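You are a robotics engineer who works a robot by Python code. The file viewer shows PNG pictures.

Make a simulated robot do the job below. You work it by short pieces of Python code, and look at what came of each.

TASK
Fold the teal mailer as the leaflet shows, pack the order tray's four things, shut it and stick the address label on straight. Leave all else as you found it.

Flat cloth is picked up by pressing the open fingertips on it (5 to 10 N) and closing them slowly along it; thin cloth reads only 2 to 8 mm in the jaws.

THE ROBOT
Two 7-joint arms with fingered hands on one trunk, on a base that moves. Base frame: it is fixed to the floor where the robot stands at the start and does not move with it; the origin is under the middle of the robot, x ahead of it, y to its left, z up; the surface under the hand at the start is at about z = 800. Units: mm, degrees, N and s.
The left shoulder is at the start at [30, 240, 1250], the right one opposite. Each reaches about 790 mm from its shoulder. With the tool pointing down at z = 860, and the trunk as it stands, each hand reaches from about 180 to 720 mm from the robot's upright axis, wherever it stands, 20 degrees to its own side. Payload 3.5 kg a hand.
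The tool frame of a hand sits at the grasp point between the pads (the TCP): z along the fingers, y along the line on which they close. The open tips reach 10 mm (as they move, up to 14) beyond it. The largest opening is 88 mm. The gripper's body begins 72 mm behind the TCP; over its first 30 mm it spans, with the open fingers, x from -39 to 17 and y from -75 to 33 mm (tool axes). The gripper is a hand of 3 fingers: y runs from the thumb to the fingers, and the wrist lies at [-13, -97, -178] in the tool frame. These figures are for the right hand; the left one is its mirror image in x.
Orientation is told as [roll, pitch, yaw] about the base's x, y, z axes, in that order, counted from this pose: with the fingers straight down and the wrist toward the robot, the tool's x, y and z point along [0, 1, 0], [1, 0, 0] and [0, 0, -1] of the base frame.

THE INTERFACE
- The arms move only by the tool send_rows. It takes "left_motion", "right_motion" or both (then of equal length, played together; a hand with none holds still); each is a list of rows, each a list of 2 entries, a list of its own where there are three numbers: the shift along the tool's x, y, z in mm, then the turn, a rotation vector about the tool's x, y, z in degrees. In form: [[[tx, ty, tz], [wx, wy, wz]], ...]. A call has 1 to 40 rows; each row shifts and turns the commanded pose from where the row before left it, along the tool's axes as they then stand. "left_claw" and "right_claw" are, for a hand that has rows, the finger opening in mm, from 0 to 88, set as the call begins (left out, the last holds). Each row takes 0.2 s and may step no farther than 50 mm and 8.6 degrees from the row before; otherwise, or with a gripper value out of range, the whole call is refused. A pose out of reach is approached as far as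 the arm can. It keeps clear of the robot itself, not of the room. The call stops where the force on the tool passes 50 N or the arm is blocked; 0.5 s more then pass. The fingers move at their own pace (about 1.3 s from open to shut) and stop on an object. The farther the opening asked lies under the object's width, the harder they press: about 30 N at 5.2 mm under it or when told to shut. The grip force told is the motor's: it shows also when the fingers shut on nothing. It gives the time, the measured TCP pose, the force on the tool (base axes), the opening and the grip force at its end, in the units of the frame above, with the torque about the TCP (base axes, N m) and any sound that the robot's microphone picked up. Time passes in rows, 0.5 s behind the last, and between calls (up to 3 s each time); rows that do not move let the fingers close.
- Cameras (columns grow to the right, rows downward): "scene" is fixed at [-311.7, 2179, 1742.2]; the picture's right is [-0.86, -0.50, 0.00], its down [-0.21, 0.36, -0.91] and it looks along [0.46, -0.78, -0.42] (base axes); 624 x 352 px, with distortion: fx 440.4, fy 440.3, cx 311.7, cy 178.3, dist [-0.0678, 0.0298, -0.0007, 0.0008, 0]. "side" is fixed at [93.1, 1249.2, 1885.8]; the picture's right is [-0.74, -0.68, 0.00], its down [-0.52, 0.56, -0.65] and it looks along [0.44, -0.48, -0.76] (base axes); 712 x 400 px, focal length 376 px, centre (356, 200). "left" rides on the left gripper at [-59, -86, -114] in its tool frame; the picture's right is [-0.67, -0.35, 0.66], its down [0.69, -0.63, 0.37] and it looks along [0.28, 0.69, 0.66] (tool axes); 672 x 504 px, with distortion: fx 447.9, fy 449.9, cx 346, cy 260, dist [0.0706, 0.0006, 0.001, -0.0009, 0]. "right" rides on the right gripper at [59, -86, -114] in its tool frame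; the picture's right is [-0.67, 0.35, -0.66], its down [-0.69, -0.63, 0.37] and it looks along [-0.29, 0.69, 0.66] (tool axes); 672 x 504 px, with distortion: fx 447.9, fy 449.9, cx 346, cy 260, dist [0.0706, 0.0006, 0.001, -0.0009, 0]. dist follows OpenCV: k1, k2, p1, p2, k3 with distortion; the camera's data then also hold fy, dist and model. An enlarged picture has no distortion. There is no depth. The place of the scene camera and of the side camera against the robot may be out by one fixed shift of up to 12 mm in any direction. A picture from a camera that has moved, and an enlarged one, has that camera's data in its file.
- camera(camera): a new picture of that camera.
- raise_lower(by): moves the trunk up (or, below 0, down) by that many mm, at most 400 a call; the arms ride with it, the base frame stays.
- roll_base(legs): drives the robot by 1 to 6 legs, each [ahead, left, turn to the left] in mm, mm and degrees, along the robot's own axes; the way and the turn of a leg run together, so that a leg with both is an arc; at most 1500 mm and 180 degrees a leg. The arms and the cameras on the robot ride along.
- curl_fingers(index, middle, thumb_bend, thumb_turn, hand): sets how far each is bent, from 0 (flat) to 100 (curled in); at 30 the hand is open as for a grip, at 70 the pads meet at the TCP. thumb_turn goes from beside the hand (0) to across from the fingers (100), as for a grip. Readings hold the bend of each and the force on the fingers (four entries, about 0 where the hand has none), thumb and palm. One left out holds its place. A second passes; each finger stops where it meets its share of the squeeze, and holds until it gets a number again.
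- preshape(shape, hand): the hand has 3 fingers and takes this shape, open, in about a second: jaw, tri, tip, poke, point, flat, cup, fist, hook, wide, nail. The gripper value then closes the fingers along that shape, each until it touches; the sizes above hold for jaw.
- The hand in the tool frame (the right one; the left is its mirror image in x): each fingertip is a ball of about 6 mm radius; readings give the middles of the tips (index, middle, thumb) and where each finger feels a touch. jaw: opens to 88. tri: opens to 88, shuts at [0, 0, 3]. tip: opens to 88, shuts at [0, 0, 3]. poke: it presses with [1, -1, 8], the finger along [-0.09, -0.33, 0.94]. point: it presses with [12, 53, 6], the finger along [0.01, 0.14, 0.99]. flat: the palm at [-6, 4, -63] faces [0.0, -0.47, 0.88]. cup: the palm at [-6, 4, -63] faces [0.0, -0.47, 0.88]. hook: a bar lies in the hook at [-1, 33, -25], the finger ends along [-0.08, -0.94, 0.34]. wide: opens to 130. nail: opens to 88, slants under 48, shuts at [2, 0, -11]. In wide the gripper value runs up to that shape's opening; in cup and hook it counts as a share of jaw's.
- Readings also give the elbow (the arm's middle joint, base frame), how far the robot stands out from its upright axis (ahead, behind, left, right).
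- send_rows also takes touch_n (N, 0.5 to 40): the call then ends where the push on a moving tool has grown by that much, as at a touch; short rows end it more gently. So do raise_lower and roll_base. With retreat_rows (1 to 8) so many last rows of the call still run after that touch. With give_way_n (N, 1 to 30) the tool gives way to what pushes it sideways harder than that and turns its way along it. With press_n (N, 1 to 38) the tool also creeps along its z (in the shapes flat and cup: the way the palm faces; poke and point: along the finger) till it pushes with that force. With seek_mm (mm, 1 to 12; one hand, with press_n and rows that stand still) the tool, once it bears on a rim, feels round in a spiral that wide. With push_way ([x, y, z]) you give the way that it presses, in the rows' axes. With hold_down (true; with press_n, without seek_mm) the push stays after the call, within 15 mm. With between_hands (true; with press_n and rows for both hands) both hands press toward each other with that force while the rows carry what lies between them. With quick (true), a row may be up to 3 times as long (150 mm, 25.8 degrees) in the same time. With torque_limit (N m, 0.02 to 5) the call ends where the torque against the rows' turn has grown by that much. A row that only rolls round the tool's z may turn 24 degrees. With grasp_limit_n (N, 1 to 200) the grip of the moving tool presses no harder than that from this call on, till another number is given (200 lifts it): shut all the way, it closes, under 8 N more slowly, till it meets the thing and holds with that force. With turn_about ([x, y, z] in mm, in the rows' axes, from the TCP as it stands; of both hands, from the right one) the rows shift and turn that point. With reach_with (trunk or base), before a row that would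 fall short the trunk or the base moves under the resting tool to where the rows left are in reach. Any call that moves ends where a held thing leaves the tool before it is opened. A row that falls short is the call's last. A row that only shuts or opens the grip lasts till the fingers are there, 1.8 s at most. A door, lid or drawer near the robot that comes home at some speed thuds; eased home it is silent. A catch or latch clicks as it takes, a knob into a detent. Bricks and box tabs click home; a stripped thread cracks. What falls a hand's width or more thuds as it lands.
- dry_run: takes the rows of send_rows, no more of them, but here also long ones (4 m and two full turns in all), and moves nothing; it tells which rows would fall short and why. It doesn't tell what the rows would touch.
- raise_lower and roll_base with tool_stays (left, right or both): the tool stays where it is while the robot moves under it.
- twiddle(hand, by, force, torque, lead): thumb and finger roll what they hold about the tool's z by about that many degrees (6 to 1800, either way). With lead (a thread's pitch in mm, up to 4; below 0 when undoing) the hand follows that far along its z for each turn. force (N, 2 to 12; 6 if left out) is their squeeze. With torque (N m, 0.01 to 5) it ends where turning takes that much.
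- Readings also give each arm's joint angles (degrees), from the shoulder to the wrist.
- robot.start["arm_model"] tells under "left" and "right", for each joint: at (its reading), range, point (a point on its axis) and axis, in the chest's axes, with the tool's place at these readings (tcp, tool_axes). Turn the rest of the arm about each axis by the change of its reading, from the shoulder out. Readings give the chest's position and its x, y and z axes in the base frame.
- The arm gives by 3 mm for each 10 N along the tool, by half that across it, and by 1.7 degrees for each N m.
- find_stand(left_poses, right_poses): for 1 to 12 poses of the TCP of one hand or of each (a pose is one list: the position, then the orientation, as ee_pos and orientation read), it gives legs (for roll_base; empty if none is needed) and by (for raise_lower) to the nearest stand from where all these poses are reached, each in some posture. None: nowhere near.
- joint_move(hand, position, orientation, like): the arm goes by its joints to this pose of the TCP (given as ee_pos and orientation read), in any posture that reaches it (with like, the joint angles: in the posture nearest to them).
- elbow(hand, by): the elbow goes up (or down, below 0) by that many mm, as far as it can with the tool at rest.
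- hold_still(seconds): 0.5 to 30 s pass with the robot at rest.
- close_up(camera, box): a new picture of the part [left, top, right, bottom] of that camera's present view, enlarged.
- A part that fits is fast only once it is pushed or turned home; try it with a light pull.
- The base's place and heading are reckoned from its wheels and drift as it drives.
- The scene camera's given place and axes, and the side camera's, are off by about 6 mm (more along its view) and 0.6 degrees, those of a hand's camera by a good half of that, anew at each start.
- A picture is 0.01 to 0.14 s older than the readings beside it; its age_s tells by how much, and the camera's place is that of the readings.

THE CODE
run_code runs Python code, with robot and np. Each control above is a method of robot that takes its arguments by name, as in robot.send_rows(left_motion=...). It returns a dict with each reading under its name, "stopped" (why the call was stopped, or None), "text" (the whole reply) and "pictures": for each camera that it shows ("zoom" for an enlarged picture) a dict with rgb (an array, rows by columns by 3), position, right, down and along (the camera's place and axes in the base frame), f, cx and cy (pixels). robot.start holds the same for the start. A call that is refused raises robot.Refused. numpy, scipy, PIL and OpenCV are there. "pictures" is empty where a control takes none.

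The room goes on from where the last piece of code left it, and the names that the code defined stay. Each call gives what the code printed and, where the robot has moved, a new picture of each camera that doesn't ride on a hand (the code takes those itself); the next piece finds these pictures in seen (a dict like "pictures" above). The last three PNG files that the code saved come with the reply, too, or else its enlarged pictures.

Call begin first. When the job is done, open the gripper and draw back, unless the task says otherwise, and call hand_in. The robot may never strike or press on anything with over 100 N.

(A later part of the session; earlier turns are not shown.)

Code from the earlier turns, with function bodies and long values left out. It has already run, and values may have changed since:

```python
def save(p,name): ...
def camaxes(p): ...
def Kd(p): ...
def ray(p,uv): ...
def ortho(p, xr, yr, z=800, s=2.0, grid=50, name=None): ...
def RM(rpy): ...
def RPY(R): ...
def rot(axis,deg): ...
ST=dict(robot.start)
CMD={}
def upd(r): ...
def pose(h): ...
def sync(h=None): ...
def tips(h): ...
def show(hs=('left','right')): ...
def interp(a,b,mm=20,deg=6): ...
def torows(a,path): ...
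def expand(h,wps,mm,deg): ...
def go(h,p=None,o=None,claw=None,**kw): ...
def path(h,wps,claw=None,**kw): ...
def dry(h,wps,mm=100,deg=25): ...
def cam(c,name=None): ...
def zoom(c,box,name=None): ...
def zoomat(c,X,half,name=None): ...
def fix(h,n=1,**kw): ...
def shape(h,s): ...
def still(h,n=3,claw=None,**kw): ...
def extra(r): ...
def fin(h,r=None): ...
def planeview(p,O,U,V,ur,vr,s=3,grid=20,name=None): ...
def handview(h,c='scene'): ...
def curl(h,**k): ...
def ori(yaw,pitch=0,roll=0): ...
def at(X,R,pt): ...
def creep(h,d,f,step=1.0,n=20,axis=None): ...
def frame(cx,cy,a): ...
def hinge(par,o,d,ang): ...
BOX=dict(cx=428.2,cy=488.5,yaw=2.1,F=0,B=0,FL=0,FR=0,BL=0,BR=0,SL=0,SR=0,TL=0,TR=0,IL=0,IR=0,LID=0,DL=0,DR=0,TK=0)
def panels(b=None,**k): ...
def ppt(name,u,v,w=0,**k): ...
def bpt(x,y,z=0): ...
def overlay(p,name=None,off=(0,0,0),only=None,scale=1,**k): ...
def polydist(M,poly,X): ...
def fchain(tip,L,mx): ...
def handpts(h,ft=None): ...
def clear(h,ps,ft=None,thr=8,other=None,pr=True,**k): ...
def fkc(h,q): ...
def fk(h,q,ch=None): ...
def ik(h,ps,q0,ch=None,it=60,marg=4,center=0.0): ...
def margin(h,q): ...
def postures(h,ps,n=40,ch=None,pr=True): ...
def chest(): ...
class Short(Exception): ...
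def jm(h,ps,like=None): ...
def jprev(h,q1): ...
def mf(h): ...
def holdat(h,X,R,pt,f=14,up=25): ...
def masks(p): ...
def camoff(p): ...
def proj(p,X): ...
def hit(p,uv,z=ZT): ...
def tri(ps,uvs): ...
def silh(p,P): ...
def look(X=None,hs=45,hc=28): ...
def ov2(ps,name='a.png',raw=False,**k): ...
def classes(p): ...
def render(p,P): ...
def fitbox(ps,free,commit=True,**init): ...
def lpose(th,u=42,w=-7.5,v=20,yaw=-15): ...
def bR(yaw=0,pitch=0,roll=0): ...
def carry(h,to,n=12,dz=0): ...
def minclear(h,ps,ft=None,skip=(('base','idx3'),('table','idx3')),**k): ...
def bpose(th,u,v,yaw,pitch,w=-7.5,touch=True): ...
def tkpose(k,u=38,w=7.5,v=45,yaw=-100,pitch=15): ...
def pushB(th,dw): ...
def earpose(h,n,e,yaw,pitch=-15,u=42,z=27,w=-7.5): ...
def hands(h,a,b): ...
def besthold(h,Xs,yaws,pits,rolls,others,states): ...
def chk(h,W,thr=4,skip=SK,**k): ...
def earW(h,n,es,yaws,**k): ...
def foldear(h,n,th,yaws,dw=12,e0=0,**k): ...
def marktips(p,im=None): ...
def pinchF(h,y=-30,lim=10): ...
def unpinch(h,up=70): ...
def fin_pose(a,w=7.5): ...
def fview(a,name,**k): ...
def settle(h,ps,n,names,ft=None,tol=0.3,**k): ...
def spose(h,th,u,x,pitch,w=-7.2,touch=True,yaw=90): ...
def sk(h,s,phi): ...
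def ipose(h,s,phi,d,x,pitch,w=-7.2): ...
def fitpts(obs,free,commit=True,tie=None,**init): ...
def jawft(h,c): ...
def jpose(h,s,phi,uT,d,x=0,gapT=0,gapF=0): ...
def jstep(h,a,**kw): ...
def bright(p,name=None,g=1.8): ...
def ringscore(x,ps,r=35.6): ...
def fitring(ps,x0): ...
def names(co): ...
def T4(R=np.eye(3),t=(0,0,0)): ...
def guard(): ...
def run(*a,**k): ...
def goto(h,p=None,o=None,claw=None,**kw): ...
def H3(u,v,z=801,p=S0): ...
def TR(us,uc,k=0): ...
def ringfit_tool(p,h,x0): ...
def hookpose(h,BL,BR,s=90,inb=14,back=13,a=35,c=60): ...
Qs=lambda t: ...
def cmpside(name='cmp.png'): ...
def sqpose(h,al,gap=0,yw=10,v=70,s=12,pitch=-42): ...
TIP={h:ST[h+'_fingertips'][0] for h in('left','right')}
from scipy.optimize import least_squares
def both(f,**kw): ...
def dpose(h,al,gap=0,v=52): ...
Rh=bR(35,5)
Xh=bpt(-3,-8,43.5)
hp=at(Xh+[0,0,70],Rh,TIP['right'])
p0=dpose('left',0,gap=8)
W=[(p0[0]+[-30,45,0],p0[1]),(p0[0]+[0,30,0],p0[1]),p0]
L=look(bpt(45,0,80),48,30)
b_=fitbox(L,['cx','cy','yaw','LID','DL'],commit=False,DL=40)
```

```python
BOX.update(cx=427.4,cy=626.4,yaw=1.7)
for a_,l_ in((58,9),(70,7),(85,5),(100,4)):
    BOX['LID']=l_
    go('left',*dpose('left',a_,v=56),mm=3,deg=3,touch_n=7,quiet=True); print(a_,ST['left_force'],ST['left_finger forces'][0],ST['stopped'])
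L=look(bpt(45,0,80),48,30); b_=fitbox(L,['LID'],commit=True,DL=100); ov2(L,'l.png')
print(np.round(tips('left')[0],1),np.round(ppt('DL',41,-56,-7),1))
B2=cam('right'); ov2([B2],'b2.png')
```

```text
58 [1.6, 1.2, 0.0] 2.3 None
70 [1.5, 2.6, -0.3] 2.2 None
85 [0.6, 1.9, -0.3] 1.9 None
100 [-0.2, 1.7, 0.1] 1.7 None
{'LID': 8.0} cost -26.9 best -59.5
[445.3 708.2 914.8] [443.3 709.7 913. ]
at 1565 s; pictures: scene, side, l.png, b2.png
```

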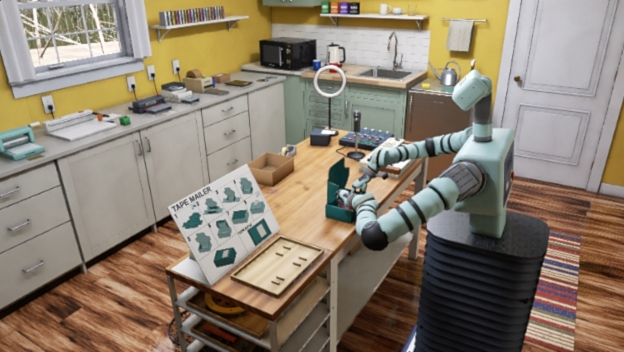

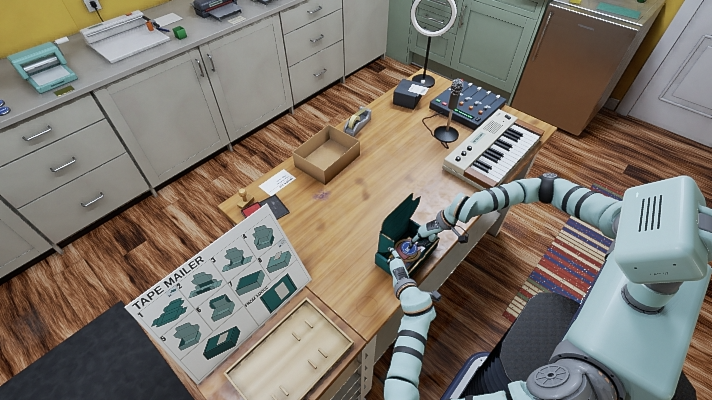

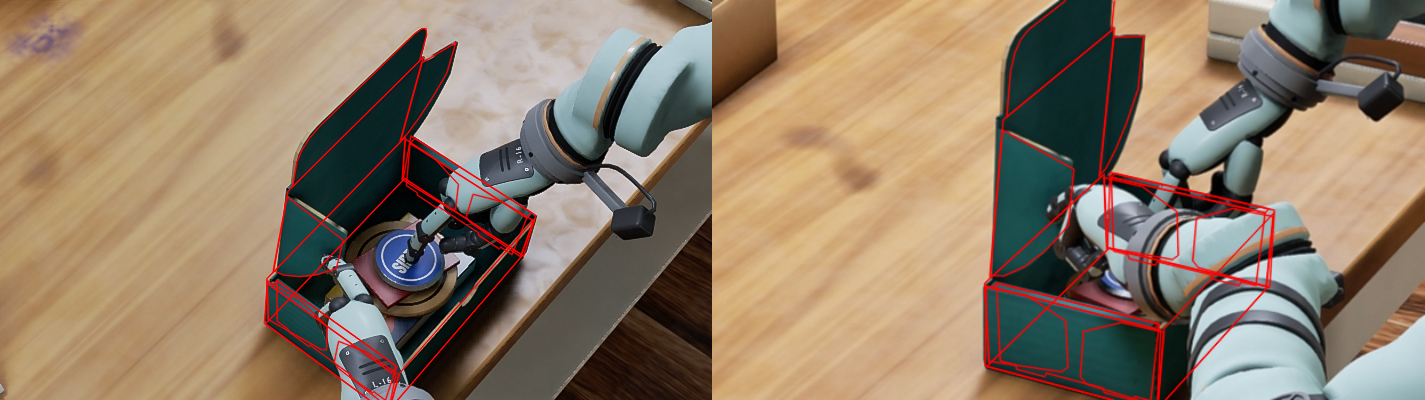

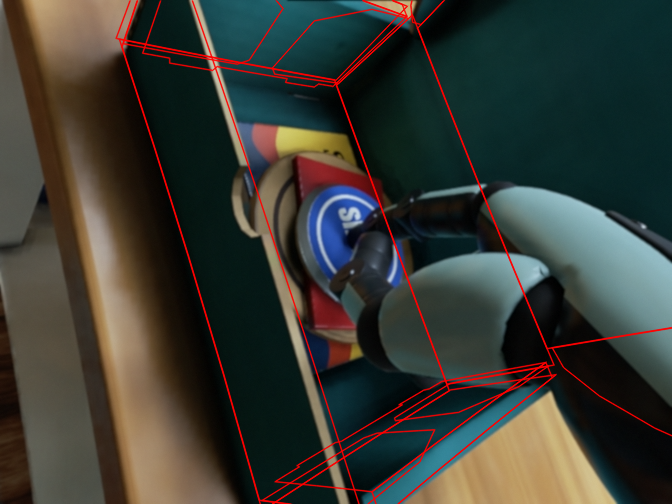

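```python
go('left',*dpose('left',107,v=56),mm=3,deg=3,touch_n=7,quiet=True); print(np.round(tips('left')[0],1),np.round(ppt('DL',41,-56,-7,DL=108),1))
r=upd(robot.hold_still(seconds=10)); extra(r); print(mf('left'))
go('left',*dpose('left',80,v=56,gap=4),mm=3,deg=3,quiet=True)
go('left',CMD['left'][0]+[-30,70,10],mm=10)
def flapang(nm,ps,uvs):
    sg=1 if nm=='DL' else -1
    f_=lambda a: np.concatenate([proj(p,ppt(nm,48,-sg*90,0,**{nm:a[0]}))[0]-uv for p,uv in zip(ps,uvs)])
    r_=least_squares(f_,[85.]); return r_.x[0],r_.fun
BOX['DL']=85
L=look(bpt(40,60,120),26,18); ov2(L,'l.png')
```

```text
[443.4 701.6 912.9] [443.9 703.9 913. ]
[-0.24  0.91  0.06]
L p [382.5 826.9 893.4] o [  0.  -34.8 -28.3] F [-0.6, -1.1, 0.5] gap 80.4 gf 0.0 ff [0.0, 0.0, 0.0, 0.1, 0.0, 0.0] cmd-err [-1.4 -2.9  1. ]
at 1580 s; pictures: scene, side, l.png
```

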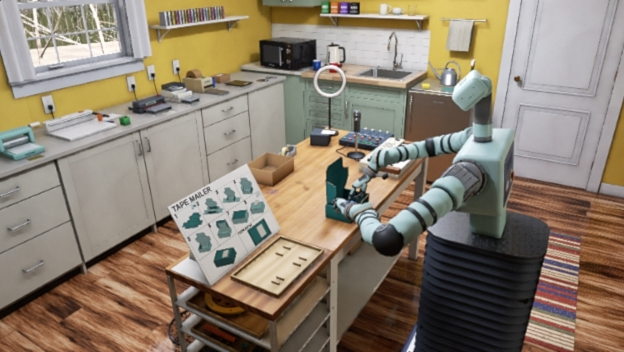

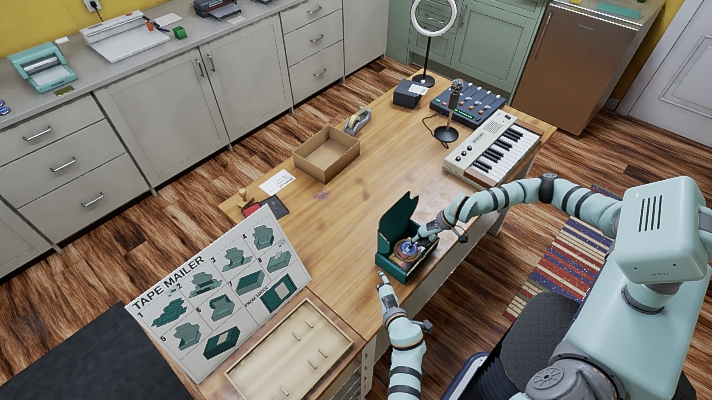

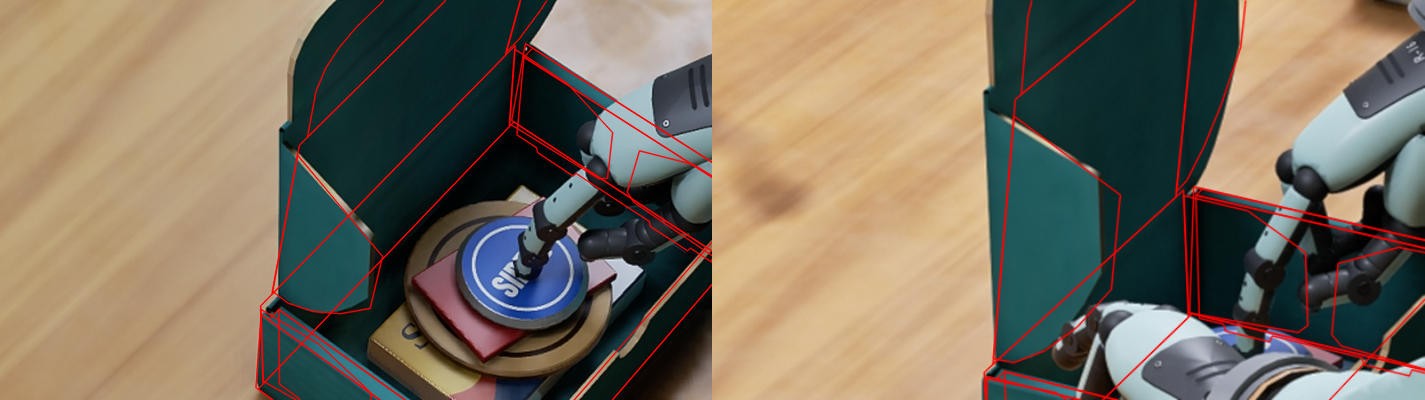

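```python
k_=350/400
obs=[(L[0],'DL',0,-107,np.array((287,143))),(L[0],'DL',48,-90,np.array((372,236))),(L[1],'DL',0,-107,np.array((281,112))*k_),(L[1],'DL',48,-90,np.array((387,175))*k_)]
fitpts(obs,['LID','DL','cy'],commit=False)
fitpts(obs,['LID','DL'],commit=True)
goto('left',(370,770,930),ori(-10,-25))
B1=cam('left'); ov2([B1],'b1.png')
```

```text
{'LID': 3.3, 'DL': 85.3, 'cy': 624.8} [-4.9 -3.1 -1.1  0.9  1.3 -2.9  5.   3.1]
{'LID': 3.4, 'DL': 87.2} [-7.1 -0.5 -0.7  1.3 -0.1 -1.5  5.5  3.4]
L p [371.2 771.1 929.3] o [  0.1 -25.2 -10.2] F [-0.2, -0.4, 0.1] gap 80.4 gf 0.1 ff [0.0, 0.0, 0.1, 0.0, 0.0, 0.0] cmd-err [ 1.2  1.1 -0.7]
at 1582 s; pictures: scene, side, b1.png
```

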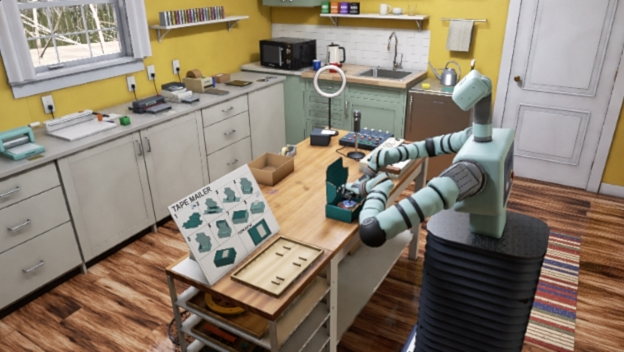

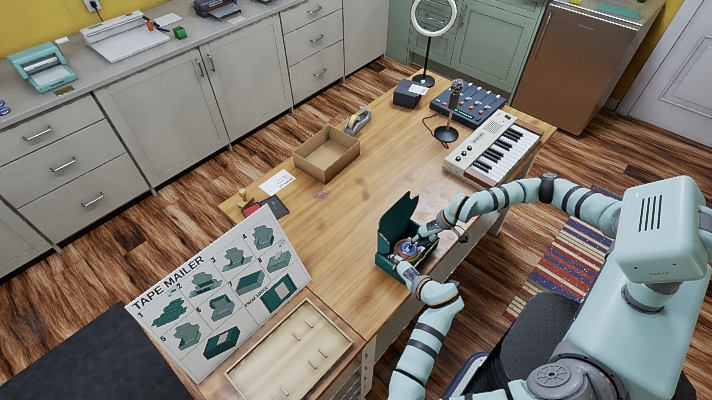

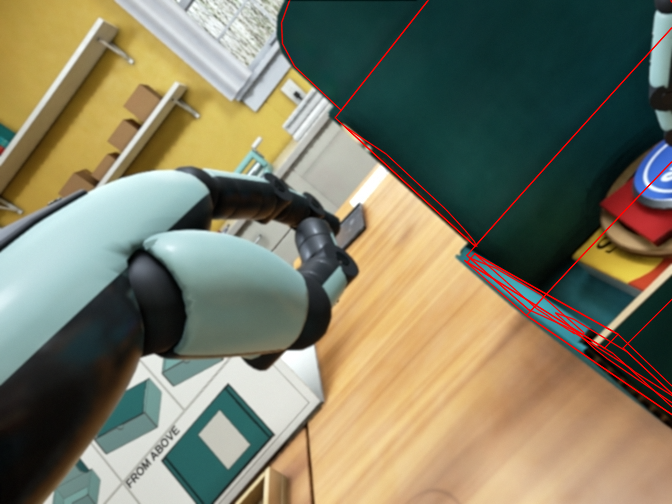

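```python
BOX['DL']=86
sync(); go('right',CMD['right'][0]+[0,0,60],mm=6,quiet=True); go('right',CMD['right'][0]+[-30,-150,10],mm=15)
Rh=bR(-25,5); Xh=bpt(-3,-8,43.5)
for dz in(70,0): clear('left',at(Xh+[0,0,dz],Rh,TIP['left']),thr=20)
hp=at(Xh+[0,0,70],Rh,TIP['left'])
go('left',hp[0]+[-20,30,0],hp[1],mm=12,quiet=True); go('left',*hp,mm=12,quiet=True)
holdat('left',Xh,Rh,TIP['left'],f=10,up=25)
p0=dpose('right',0,gap=10)
W=[(p0[0]+[-30,-45,0],p0[1]),(p0[0]+[0,-30,0],p0[1]),p0]
for w in W: clear('right',w,thr=12,other=pose('left'))
dry('right',W)
path('right',W,mm=8,deg=4,touch_n=3); show('right'); print(ST['right_joint angles'])
L=look(bpt(45,0,80),48,30); ov2(L,'l.png')
```

```text
R p [358.7 427.9 911.8] o [ 0.4  5.2 36.5] F [-0.3, 0.3, -0.5] gap 80.4 gf 0.1 ff [0.0, 0.1, 0.0, 0.0, 0.0, 0.0] cmd-err [-0.2  0.  -2.9]
[]
[('F', 'th2', 16.1)]
hold left [-0.27  0.92 10.07] [10.5, 0.0, 0.0, 0.0, 0.0, 0.0] [426.7 616.3 839.3]
[]
[]
[('DR', 'idx2', 8.6)]
dry: every row is in reach
right fingertips at the last pose, as now bent (base frame): [[513.0, 503.0, 905.0], [505.0, 426.0, 912.0], [498.0, 472.0, 909.0]]
R p [509.8 458.4 875.3] o [  0.5 -34.1  69.5] F [-1.0, 0.2, 0.1] gap 80.4 gf 0.0 ff [0.0, 0.1, 0.0, 0.1, 0.0, 0.0] cmd-err [ 1.2 -0.7 -6.2]
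R p [509.8 458.4 875.3] o [  0.5 -34.1  69.5] F [-1.0, 0.2, 0.1] gap 80.4 gf 0.0 ff [0.0, 0.1, 0.0, 0.1, 0.0, 0.0] cmd-err [ 1.2 -0.7 -6.2]
[55.2, 34.5, -21.6, 43.8, 137.7, -79.6, -62.4]
at 1607 s; pictures: scene, side, l.png
```

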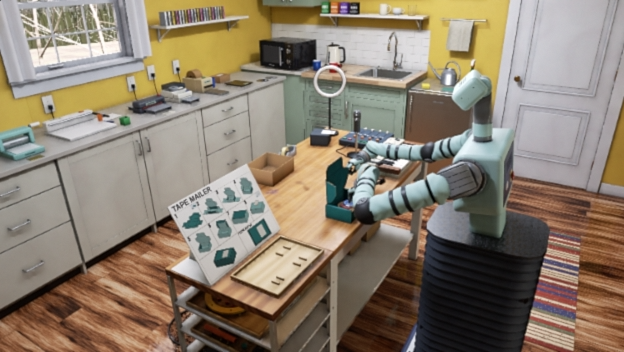

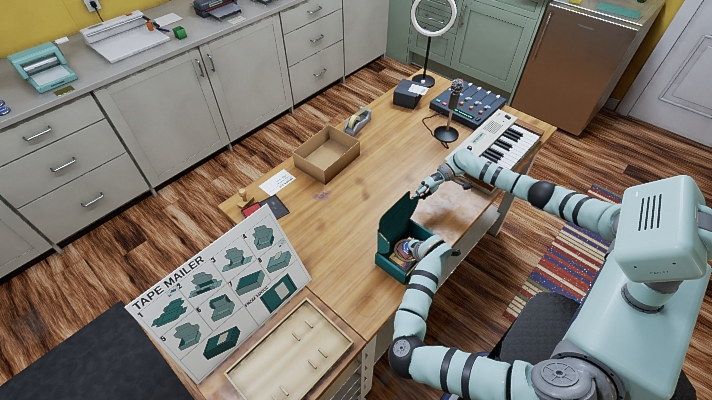

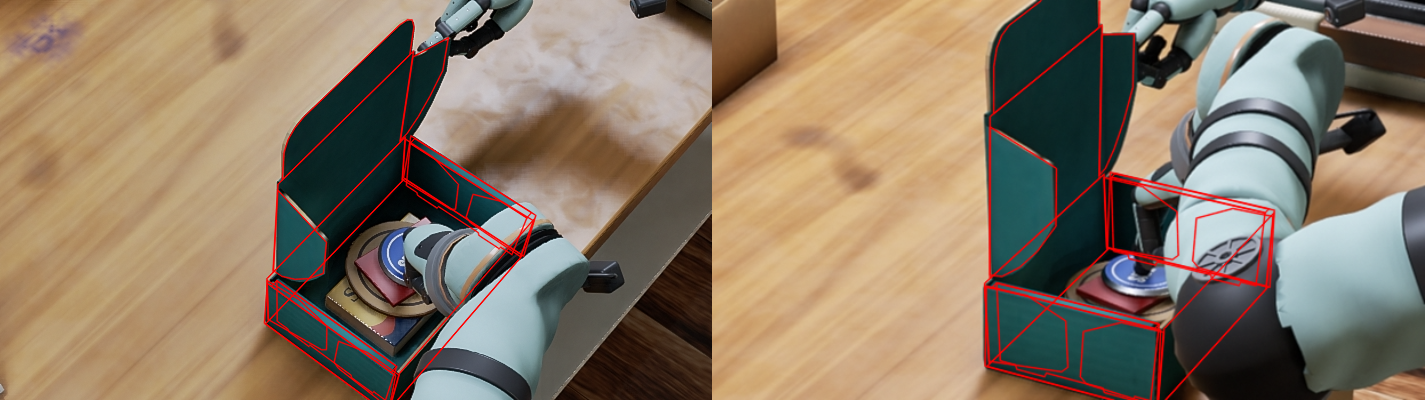

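```python
sync('right')
for a_,l_,v_ in((0,3.4,52),(10,3.4,52),(20,3.4,52),(32,4,52),(45,5,52),(58,9,56),(70,8,56),(85,7,56),(100,7,56)):
    BOX['LID']=l_
    if a_ in(10,45,85): sync('right')
    go('right',*dpose('right',a_,v=v_),mm=3,deg=3,touch_n=7,quiet=True); print(a_,ST['right_force'],ST['right_finger forces'][0],np.round(pose('right')[0]-CMD['right'][0],1),ST['stopped'])
    if ST['stopped']: break
L=look(bpt(45,0,80),48,30); b_=fitbox(L,['LID'],commit=True,DR=100); ov2(L,'l.png')
print(np.round(tips('right')[0],1),np.round(ppt('DR',41,56,-7),1))
```

```text
0 [0.4, 0.3, 0.0] 0.0 [ 0.1 -1.   1.4] None
10 [0.6, 0.6, -0.4] 0.5 [-1.2  1.6 -1.4] None
20 [1.0, -1.6, -0.9] 1.3 [-0.5  1.5 -2.2] None
32 [1.1, -1.2, -0.1] 1.8 [-1.2  1.1  0. ] None
45 [0.6, -2.0, -0.4] 2.1 [ 0.3 -0.1 -0.3] None
58 [1.7, -0.3, -1.8] 1.9 [-0.  -0.4 -1.5] None
70 [0.4, -1.3, 0.3] 1.9 [-1.1 -0.4 -1.6] None
85 [0.8, -2.9, -0.7] 2.5 [ 0.7 -0.2 -0.1] None
100 [0.9, -2.3, 0.7] 2.0 [0.9 1.2 0.7] None
{'LID': 7.2} cost -31.8 best -67.2
[448.8 544.6 913.9] [448.9 544.2 913.6]
at 1620 s; pictures: scene, side, l.png
```

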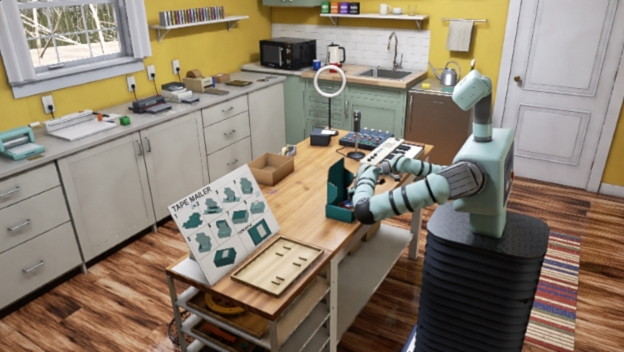

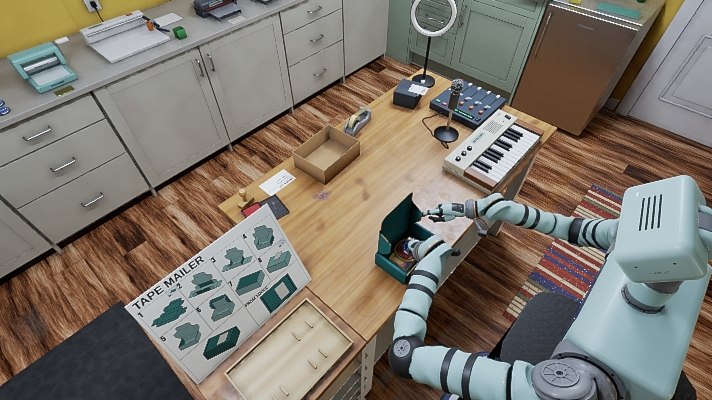

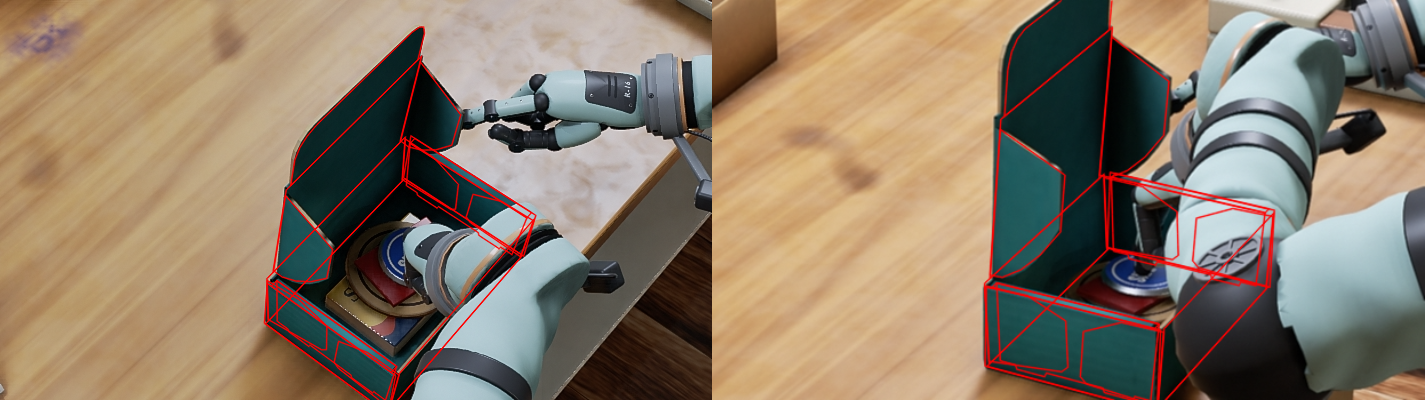

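```python
go('right',*dpose('right',112,v=56),mm=3,deg=3,touch_n=7,quiet=True); print(np.round(tips('right')[0],1),np.round(ppt('DR',41,56,-7,DR=112),1))
r=upd(robot.hold_still(seconds=10)); extra(r); print(mf('right'))
go('right',*dpose('right',80,v=56,gap=4),mm=3,deg=3,quiet=True)
go('right',CMD['right'][0]+[-30,-70,10],mm=10)
BOX['DR']=86
L=look(bpt(45,0,100),40,25); b_=fitbox(L,['LID','DR'],commit=True,LID=3); ov2(L,'l.png')
```

```text
[450.9 551.6 914.8] [449.6 552.9 913.6]
[-0.3  -1.18  0.19]
R p [393.  421.5 894.1] o [ -0.2 -35.1  31.6] F [0.0, -0.2, 0.2] gap 0.0 gf 0.0 ff [0.0, 0.1, 0.0, 0.0, 0.0, 0.0] cmd-err [ 1.5 -0.9  0.5]
{'LID': 3.9, 'DR': 82.4} cost -35.1 best -92.3
at 1635 s; pictures: scene, side, l.png
```

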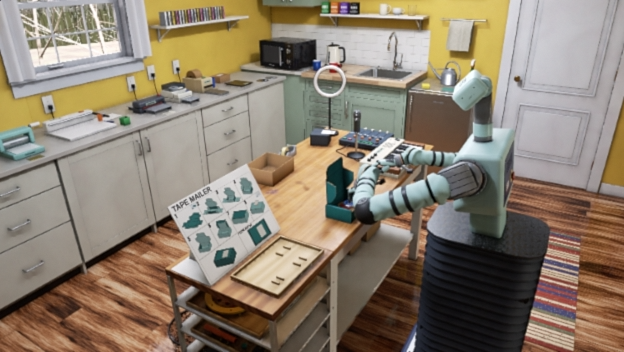

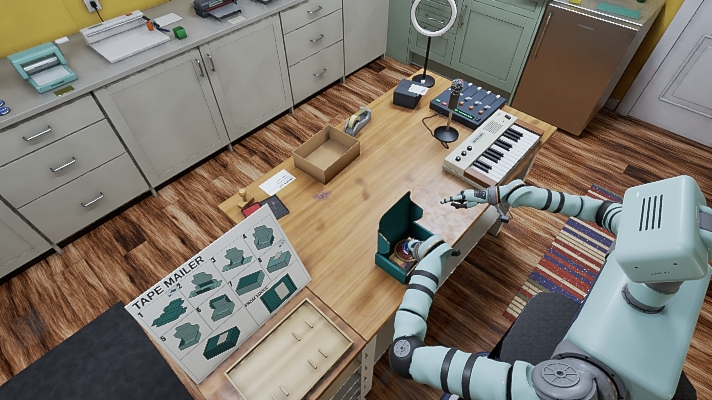

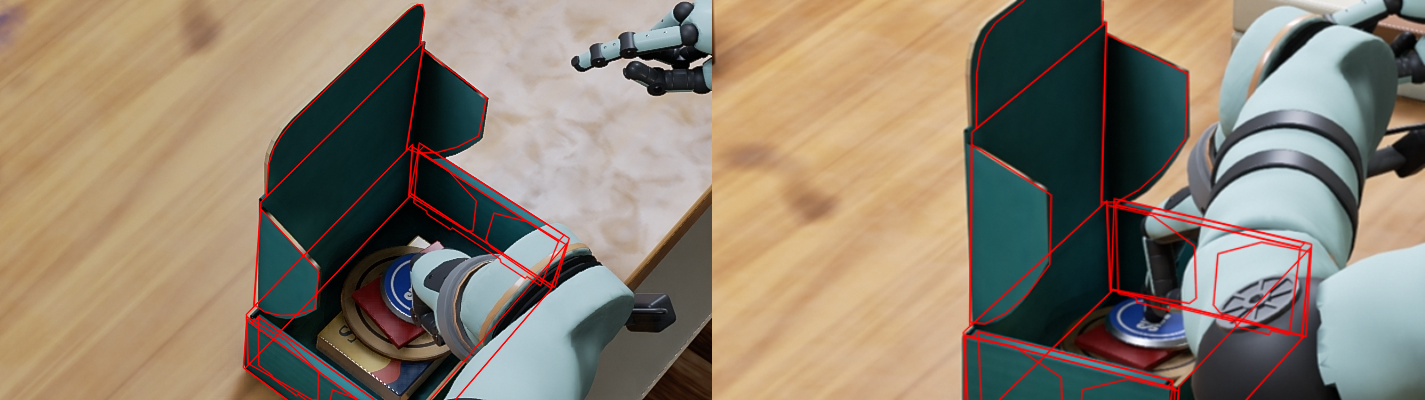

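```python
BOX['LID']=5
go('right',*dpose('right',78,v=56,gap=4),mm=10,quiet=True); sync('right')
for a_ in(90,103,116): go('right',*dpose('right',a_,v=56),mm=3,deg=3,touch_n=7,quiet=True)
print(np.round(tips('right')[0],1),np.round(ppt('DR',41,56,-7,DR=116),1))
r=upd(robot.hold_still(seconds=7)); extra(r); print(mf('right'))
go('right',*dpose('right',80,v=56,gap=4),mm=3,deg=3,quiet=True)
go('right',CMD['right'][0]+[-30,-70,10],mm=10)
sync('left'); go('left',CMD['left'][0]+[0,0,60],mm=6,quiet=True); go('left',CMD['left'][0]+[-40,150,10],mm=15)
L=look(bpt(45,0,100),40,25); b_=fitbox(L,['cx','cy','yaw','LID','DR'],commit=True,LID=3,DR=87); ov2(L,'l.png')
Rv=bR(10,-25); cpos=bpt(-150,-83,190)
goto('right',cpos-Rv@[59,-86,-114],Rv); B2=cam('right'); ov2([B2],'b2.png',raw=True)
```

```text
[452.4 553.7 917.3] [452.4 555.8 915.3]
[-0.36 -1.22  0.27]
R p [392.5 421.5 894.1] o [ -0.2 -35.1  32.1] F [0.6, -0.4, -0.7] gap 80.8 gf 0.0 ff [0.1, 0.0, 0.0, 0.0, 0.1, 0.1] cmd-err [-1.1 -0.9 -1.1]
L p [341.7 800.8 910.2] o [ -0.4   4.9 -23.7] F [0.7, -0.4, 1.5] gap 0.0 gf 0.1 ff [0.0, 0.0, 0.0, 0.0, 0.0, 0.0] cmd-err [ 0.3  1.7 -3.5]
{'cx': 424.8, 'cy': 629.7, 'yaw': 2.5, 'LID': 3.3, 'DR': 81.8} cost -35.3 best -91.6
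R p [415.4 512.5 923.7] o [ -0.3 -24.9  12.7] F [-0.3, 0.4, -0.4] gap 80.8 gf 0.1 ff [0.1, 0.0, 0.0, 0.0, 0.0, 0.0] cmd-err [ 0.9  2.6 -0.3]
at 1661 s; pictures: scene, side, l.png, b2.png
```

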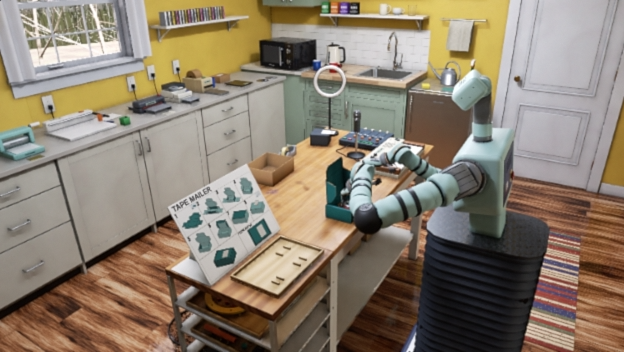

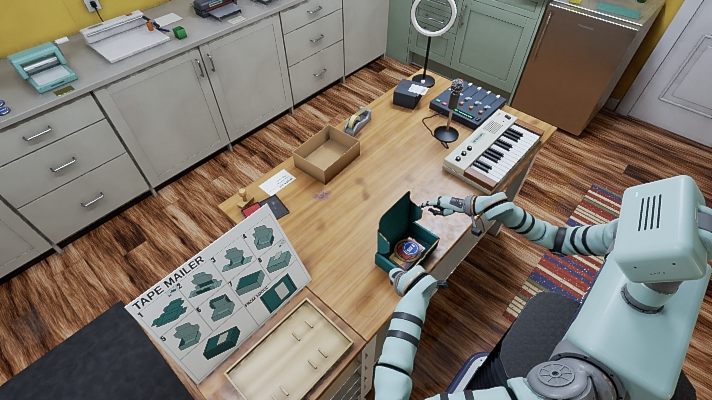

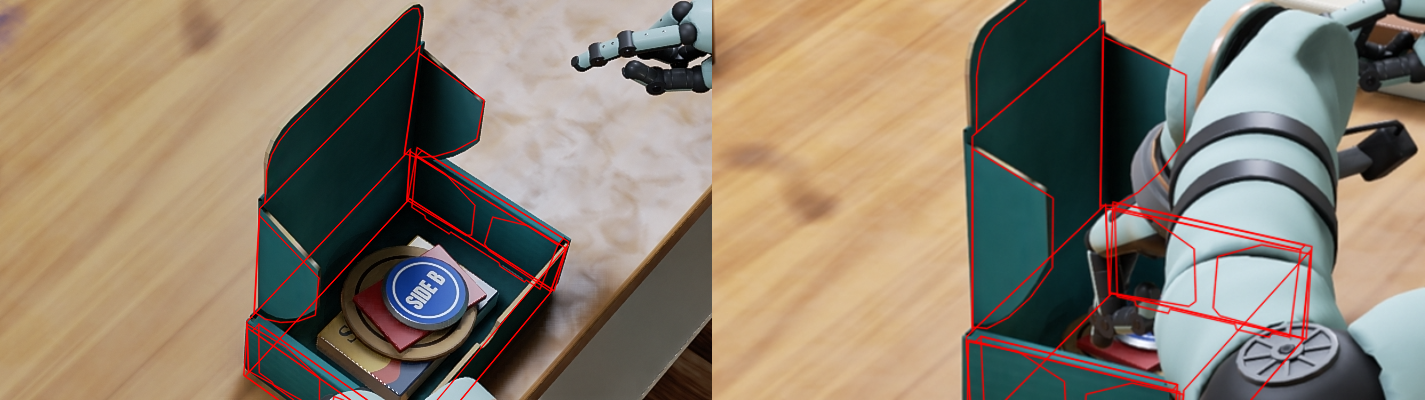

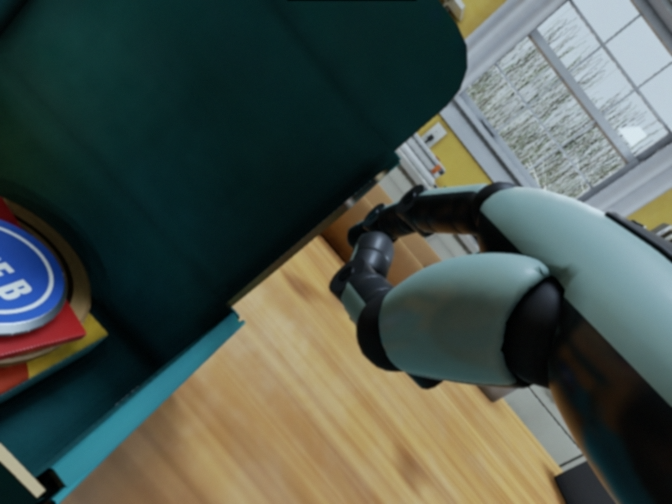

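```python
BOX.update(cx=426.8,cy=626.8,yaw=1.9,LID=3.3,DR=86,DL=86,TK=0)
def supp(v=101,gap=0,yw=-35,pt=-62,y=0):
    return at(ppt('LID',v,y,7+gap),bR(yw,pt),TIP['left'])
def tpose(f,gap=0,r=42,y=0,**k):
    R=bR(25,np.interp(f,[0,100],[5,-10]))
    return at(ppt('TK',r,y,-(7+gap),TK=f,**k),R,TIP['right'])
print(np.round(ppt('LID',100,20,7),1),np.round(bpt(0,0,0),1))
for pt in(-55,-62,-70):
  for yw in(-25,-40):
    ps=supp(yw=yw,pt=pt); q,e=ik('left',ps,np.array(ST['left_joint angles']))
    print(pt,yw,[[(a,b,c) for a,b,c in clear('left',ps,thr=6,pr=False,TK=f,other=tpose(f)) if a!='LID'] for f in(60,75,90)],np.round(q),round(e,1))
for f in(0,30,60,95):
    ps=tpose(f); q,e=ik('right',ps,np.array(ST['right_joint angles'])); print(f,clear('right',ps,thr=6,pr=False,TK=f),np.round(q),round(e,1))
```

```text
[484.2 648.7 959.9] [426.8 626.8 801. ]
-55 -25 [[('hand', 'idx1-idx3', 18.9)], [('TK', 'idx1', 0.3), ('hand', 'idx1-idx3', 11.9)], [('TK', 'idx1', -8.2), ('hand', 'idx1-idx3', 7.2)]] [ 39.  24. -45.  97. -29. -39.  86.] 0.0
-55 -40 [[('TK', 'idx2', 5.3), ('hand', 'idx1-idx3', 23.1)], [('TK', 'idx1', -1.2), ('hand', 'idx1-idx3', 18.2)], [('TK', 'palm', -8.4), ('hand', 'idx1-idx3', 15.1)]] [ 38.  26. -37.  92.  -5. -12.  50.] 0.0
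-62 -25 [[('hand', 'idx1-idx3', 22.7)], [('TK', 'idx1', 4.5), ('hand', 'idx1-idx3', 15.1)], [('TK', 'idx1', -4.8), ('hand', 'idx1-idx3', 8.9)]] [ 33.  18. -39.  92. -53. -29.  94.] 0.1
-62 -40 [[('hand', 'idx2-idx3', 26.2)], [('TK', 'idx1', 3.0), ('hand', 'idx2-idx3', 20.9)], [('TK', 'idx1', -4.9), ('hand', 'idx2-idx3', 16.6)]] [ 33.  19. -30.  87. -19.   1.  49.] 0.0
-70 -25 [[('hand', 'idx2-idx3', 26.5)], [('hand', 'idx1-idx3', 19.0)], [('TK', 'idx1', 0.0), ('hand', 'idx1-idx3', 11.7)]] [ 30.  11. -33.  84. -97. -23. 127.] 0.1
-70 -40 [[('hand', 'idx2-idx3', 29.5)], [('TK', 'idx2', 5.9), ('hand', 'idx2-idx3', 23.6)], [('TK', 'idx1', -0.1), ('hand', 'idx2-idx3', 18.4)]] [ 30.   8. -20.  79. -33.  17.  43.] 0.0
0 [('TK', 'idx3', -1.3)] [  68.   12.  -12.   83.   75. -129.   56.] 0.0
30 [('TK', 'idx3', -0.7)] [  62.   12.  -13.   94.   74. -129.   58.] 0.1
60 [('TK', 'idx3', -0.3)] [  56.   13.  -14.  103.   69. -124.   57.] 0.0
95 [('TK', 'idx3', 0.2)] [  48.   15.  -18.  109.   61. -113.   52.] 0.1
at 1661 s; pictures: none, as the robot has not moved
```

```python
sync()
pR=tpose(0,gap=8)
WR=[(np.array([380,470,1000.]),bR(20,-10)),(pR[0]+[-15,-20,45],pR[1]),(pR[0]+[0,0,35],pR[1]),pR]
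for w in WR: clear('right',w,thr=10)
dry('right',WR)
pS=supp(gap=3,yw=-30)
WL=[(pS[0]+[-90,60,15],pS[1]),(pS[0]+[-30,5,0],pS[1]),pS]
for w in WL: clear('left',w,thr=10,other=pR)
dry('left',WL)
path('right',WR[:3],mm=12,deg=5); sync('right'); path('right',WR[3:],mm=4,touch_n=2); print(ST['right_joint angles'])
path('left',WL[:2],mm=10,deg=5); sync('left'); path('left',WL[2:],mm=3,touch_n=2); print(ST['left_joint angles'])
L=look(bpt(45,0,130),40,25); ov2(L,'l.png')
```

```text
[]
[]
[]
[('TK', 'idx3', 6.7)]
dry: every row is in reach
right fingertips at the last pose, as now bent (base frame): [[505.0, 628.0, 1017.0], [467.0, 586.0, 1069.0], [483.0, 620.0, 1041.0]]
[]
[]
[('LID', 'idx3', 1.6), ('TK', 'idx3', 8.6)]
dry: every row is in reach
left fingertips at the last pose, as now bent (base frame): [[482.0, 628.0, 962.0], [429.0, 678.0, 932.0], [451.0, 641.0, 948.0]]
R p [ 464.9  593.3 1055.2] o [-0.4  4.9 27. ] F [-1.0, 0.5, -0.5] gap 80.8 gf 0.1 ff [0.1, 0.1, 0.0, 0.0, 0.0, 0.0] cmd-err [-1.  -1.  -0.7]
R p [ 465.2  594.2 1020. ] o [ 0.4  5.  27. ] F [-0.7, 0.5, -0.3] gap 80.8 gf 0.1 ff [0.0, 0.0, 0.1, 0.1, 0.0, 0.0] cmd-err [-0.7 -0.1 -0.9]
[70.4, 20.3, -21.9, 82.8, 80.0, -119.4, 57.0]
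L p [434.9 653.8 914.6] o [  0.7 -62.  -28.7] F [-0.1, 0.7, -0.4] gap 0.0 gf 0.0 ff [0.0, 0.0, 0.0, 0.0, 0.0, 0.0] cmd-err [-1.4 -2.8  0.7]
L p [466.9 651.1 914.7] o [  0.6 -61.9 -28.7] F [0.0, 0.1, 0.6] gap 0.0 gf 0.1 ff [0.0, 0.1, 0.0, 0.0, 0.0, 0.0] cmd-err [ 0.6 -0.5  0.8]
[30.2, 15.4, -32.2, 91.9, -53.3, -15.1, 83.4]
at 1676 s; pictures: scene, side, l.png
```

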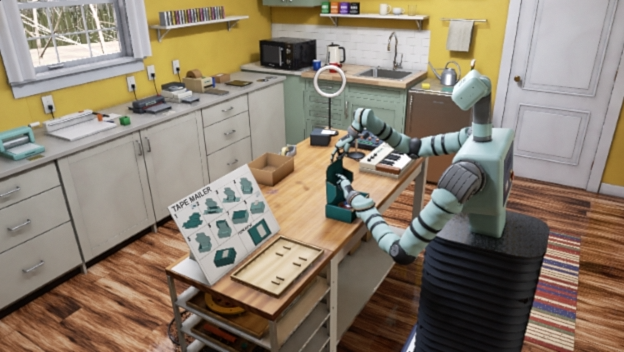

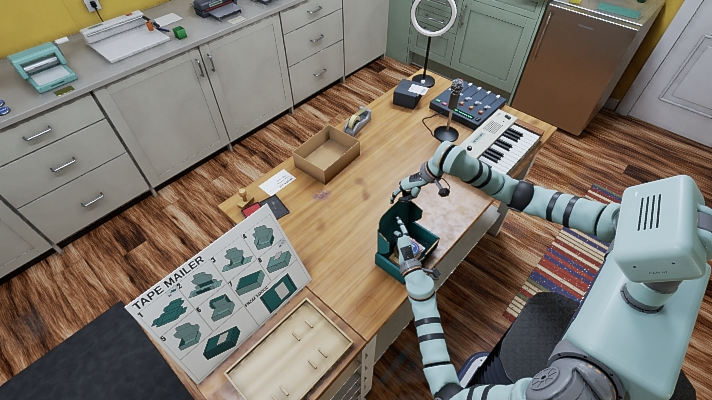

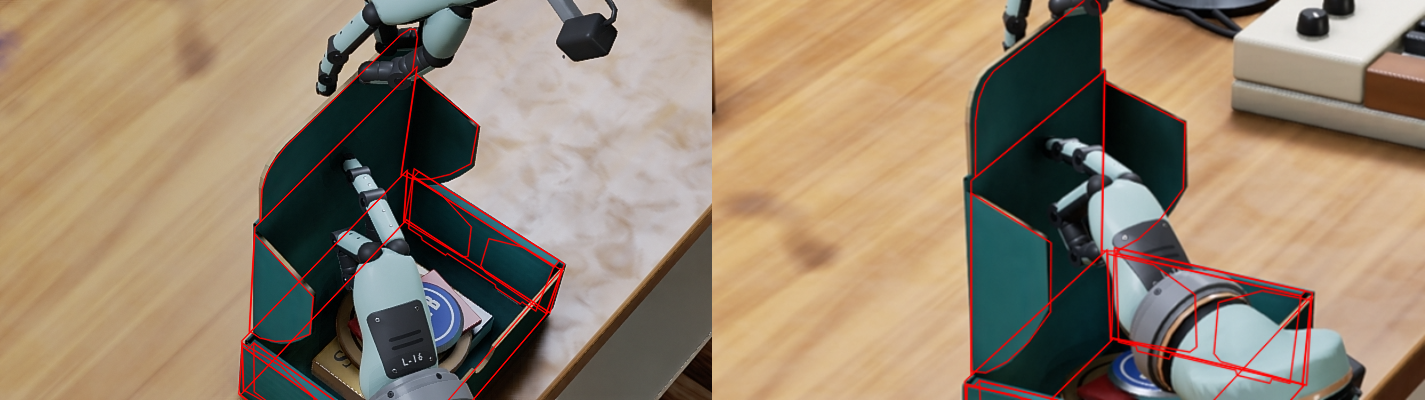

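```python
BOX['LID']=6.5
go('left',*supp(gap=0,yw=-30),quiet=True)
for f_ in(0,12,25,45,65):
    go('right',*tpose(f_),mm=3,deg=3,touch_n=7,quiet=True); print(f_,ST['right_force'],ST['right_finger forces'][0],ST['left_force'],ST['left_finger forces'][0],ST['stopped'])
    if ST['stopped']: break
L=look(bpt(45,0,110),45,28); ov2(L,'l.png',TK=65)
```

```text
0 [0.8, 0.0, 1.1] 1.0 [-0.5, 0.3, -0.3] 1.2 None
12 [1.9, -0.1, 1.2] 2.4 [-2.4, -0.3, -0.8] 2.6 None
25 [3.3, 0.9, 1.0] 3.2 [-4.2, -1.3, -0.2] 3.9 None
45 [5.0, 1.8, 2.6] 4.4 [-5.2, -1.4, -1.0] 5.2 None
  >> heard: click, click, click, click
65 [2.9, 1.1, 2.9] 4.3 [-4.7, -0.3, -2.5] 4.5 None
at 1685 s; pictures: scene, side, l.png
```

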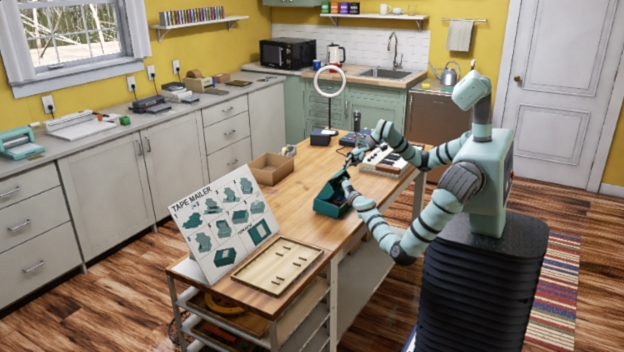

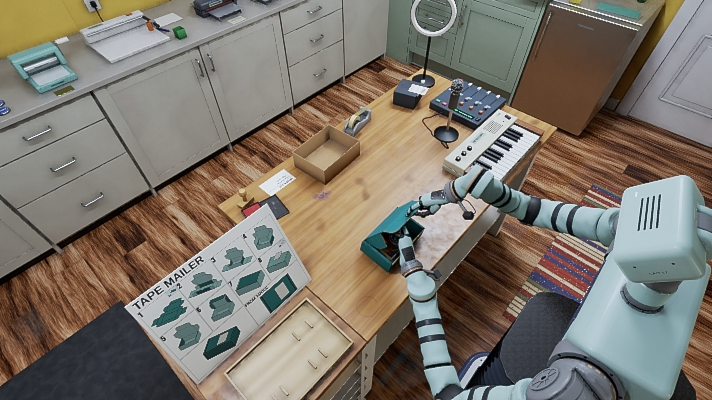

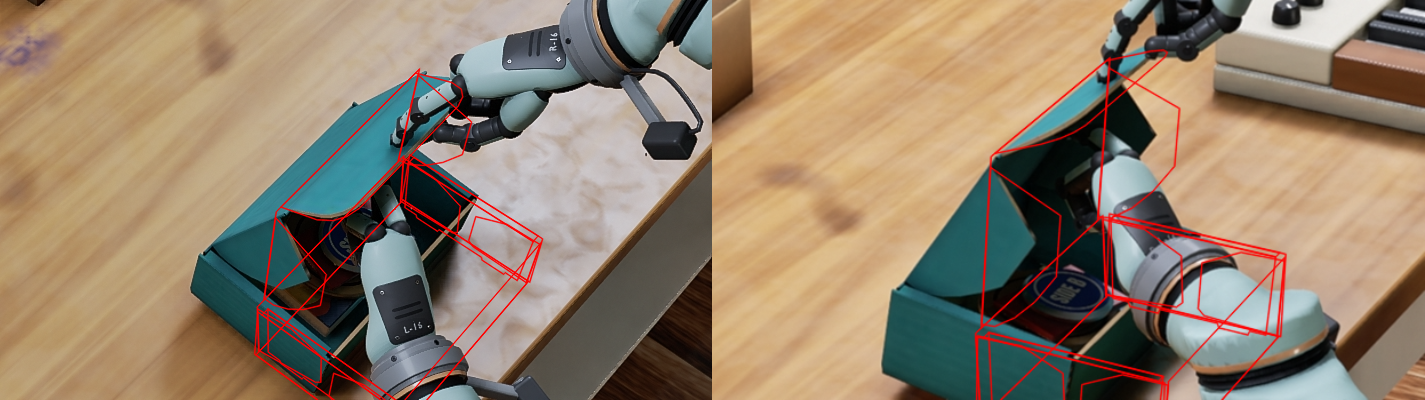

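```python
for f_ in(55,45,35,25,12,0):
    go('right',*tpose(f_),mm=1.5,deg=3,quiet=True); print(f_,ST['right_force'],ST['right_finger forces'][0],ST['left_force'],ST['left_finger forces'][0],ST['stopped'])
    if ST['right_finger forces'][0]<0.3 and ST['left_finger forces'][0]<0.3: break
L=look(bpt(70,0,90),50,32); ov2(L,'l.png',raw=True)
```

```text
55 [1.2, 0.4, 1.3] 2.5 [-0.2, 0.0, -0.9] 1.7 None
45 [0.6, -0.1, 0.9] 0.9 [-0.1, -0.1, 0.5] 0.0 None
35 [0.3, -0.1, 0.6] 0.9 [0.3, -0.6, -0.1] 0.1 None
25 [-0.1, 0.0, 1.3] 0.6 [0.2, 0.5, 0.1] 0.0 None
12 [0.7, -0.7, 0.0] 0.3 [-0.5, -0.5, 1.4] 0.0 None
0 [0.1, -0.3, 0.6] 0.6 [-1.1, 0.6, 0.0] 0.1 None
at 1696 s; pictures: scene, side, l.png
```

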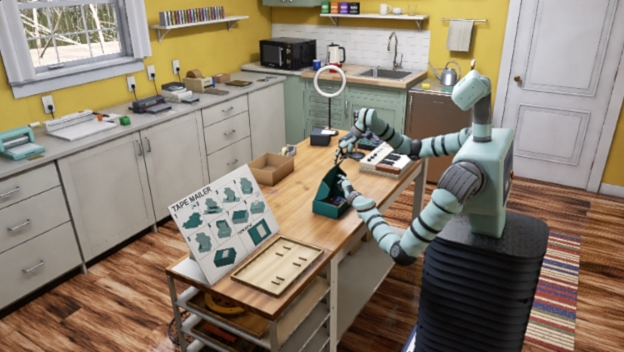

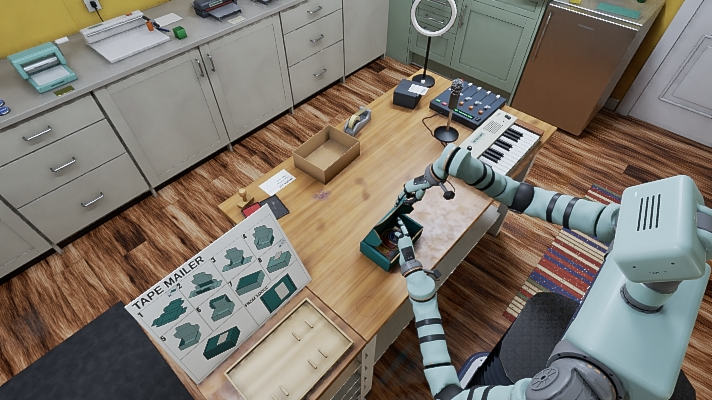

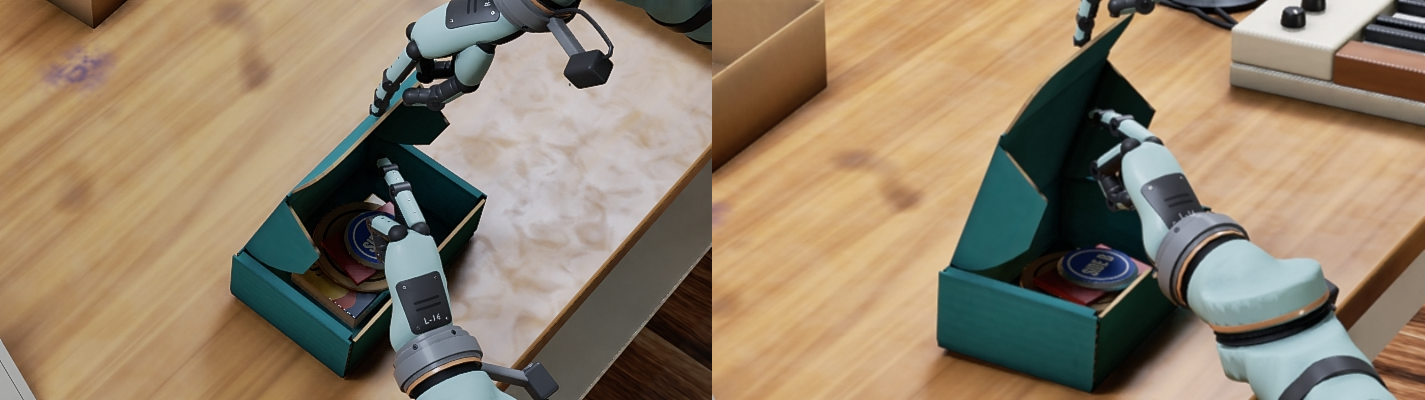

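```python
go('right',CMD['right'][0]+[14,0,8],mm=1.5); go('right',CMD['right'][0]+[5,0,30],mm=5)
go('left',CMD['left'][0]+[-90,50,10],mm=10)
L=look(bpt(80,0,90),50,32); b_=fitbox(L,['cx','cy','yaw','LID','TK'],commit=True,cx=478,LID=22,TK=12); ov2(L,'l.png')
B1=cam('left','b1.png')
```

```text
R p [ 463.4  594.6 1028.7] o [ 0.5  5.2 26.8] F [0.0, 0.2, -0.4] gap 0.0 gf 0.1 ff [0.1, 0.0, 0.0, 0.0, 0.0, 0.0] cmd-err [ 0.2  0.8 -0.7]
R p [ 468.7  594.8 1059.6] o [ 0.6  5.1 26.6] F [0.1, -0.4, 0.1] gap 0.0 gf 0.0 ff [0.1, 0.0, 0.1, 0.0, 0.1, 0.0] cmd-err [0.5 1.  0.2]
L p [374.2 704.6 924. ] o [  0.1 -61.8 -28.1] F [0.2, 0.5, 0.3] gap 0.0 gf 0.1 ff [0.0, 0.0, 0.1, 0.1, 0.0, 0.0] cmd-err [0.5 3.1 0.6]
{'cx': 492.3, 'cy': 628.3, 'yaw': 3.0, 'LID': 15.4, 'TK': 116.1} cost -37.0 best -57.4
at 1703 s; pictures: scene, side, l.png, b1.png
```

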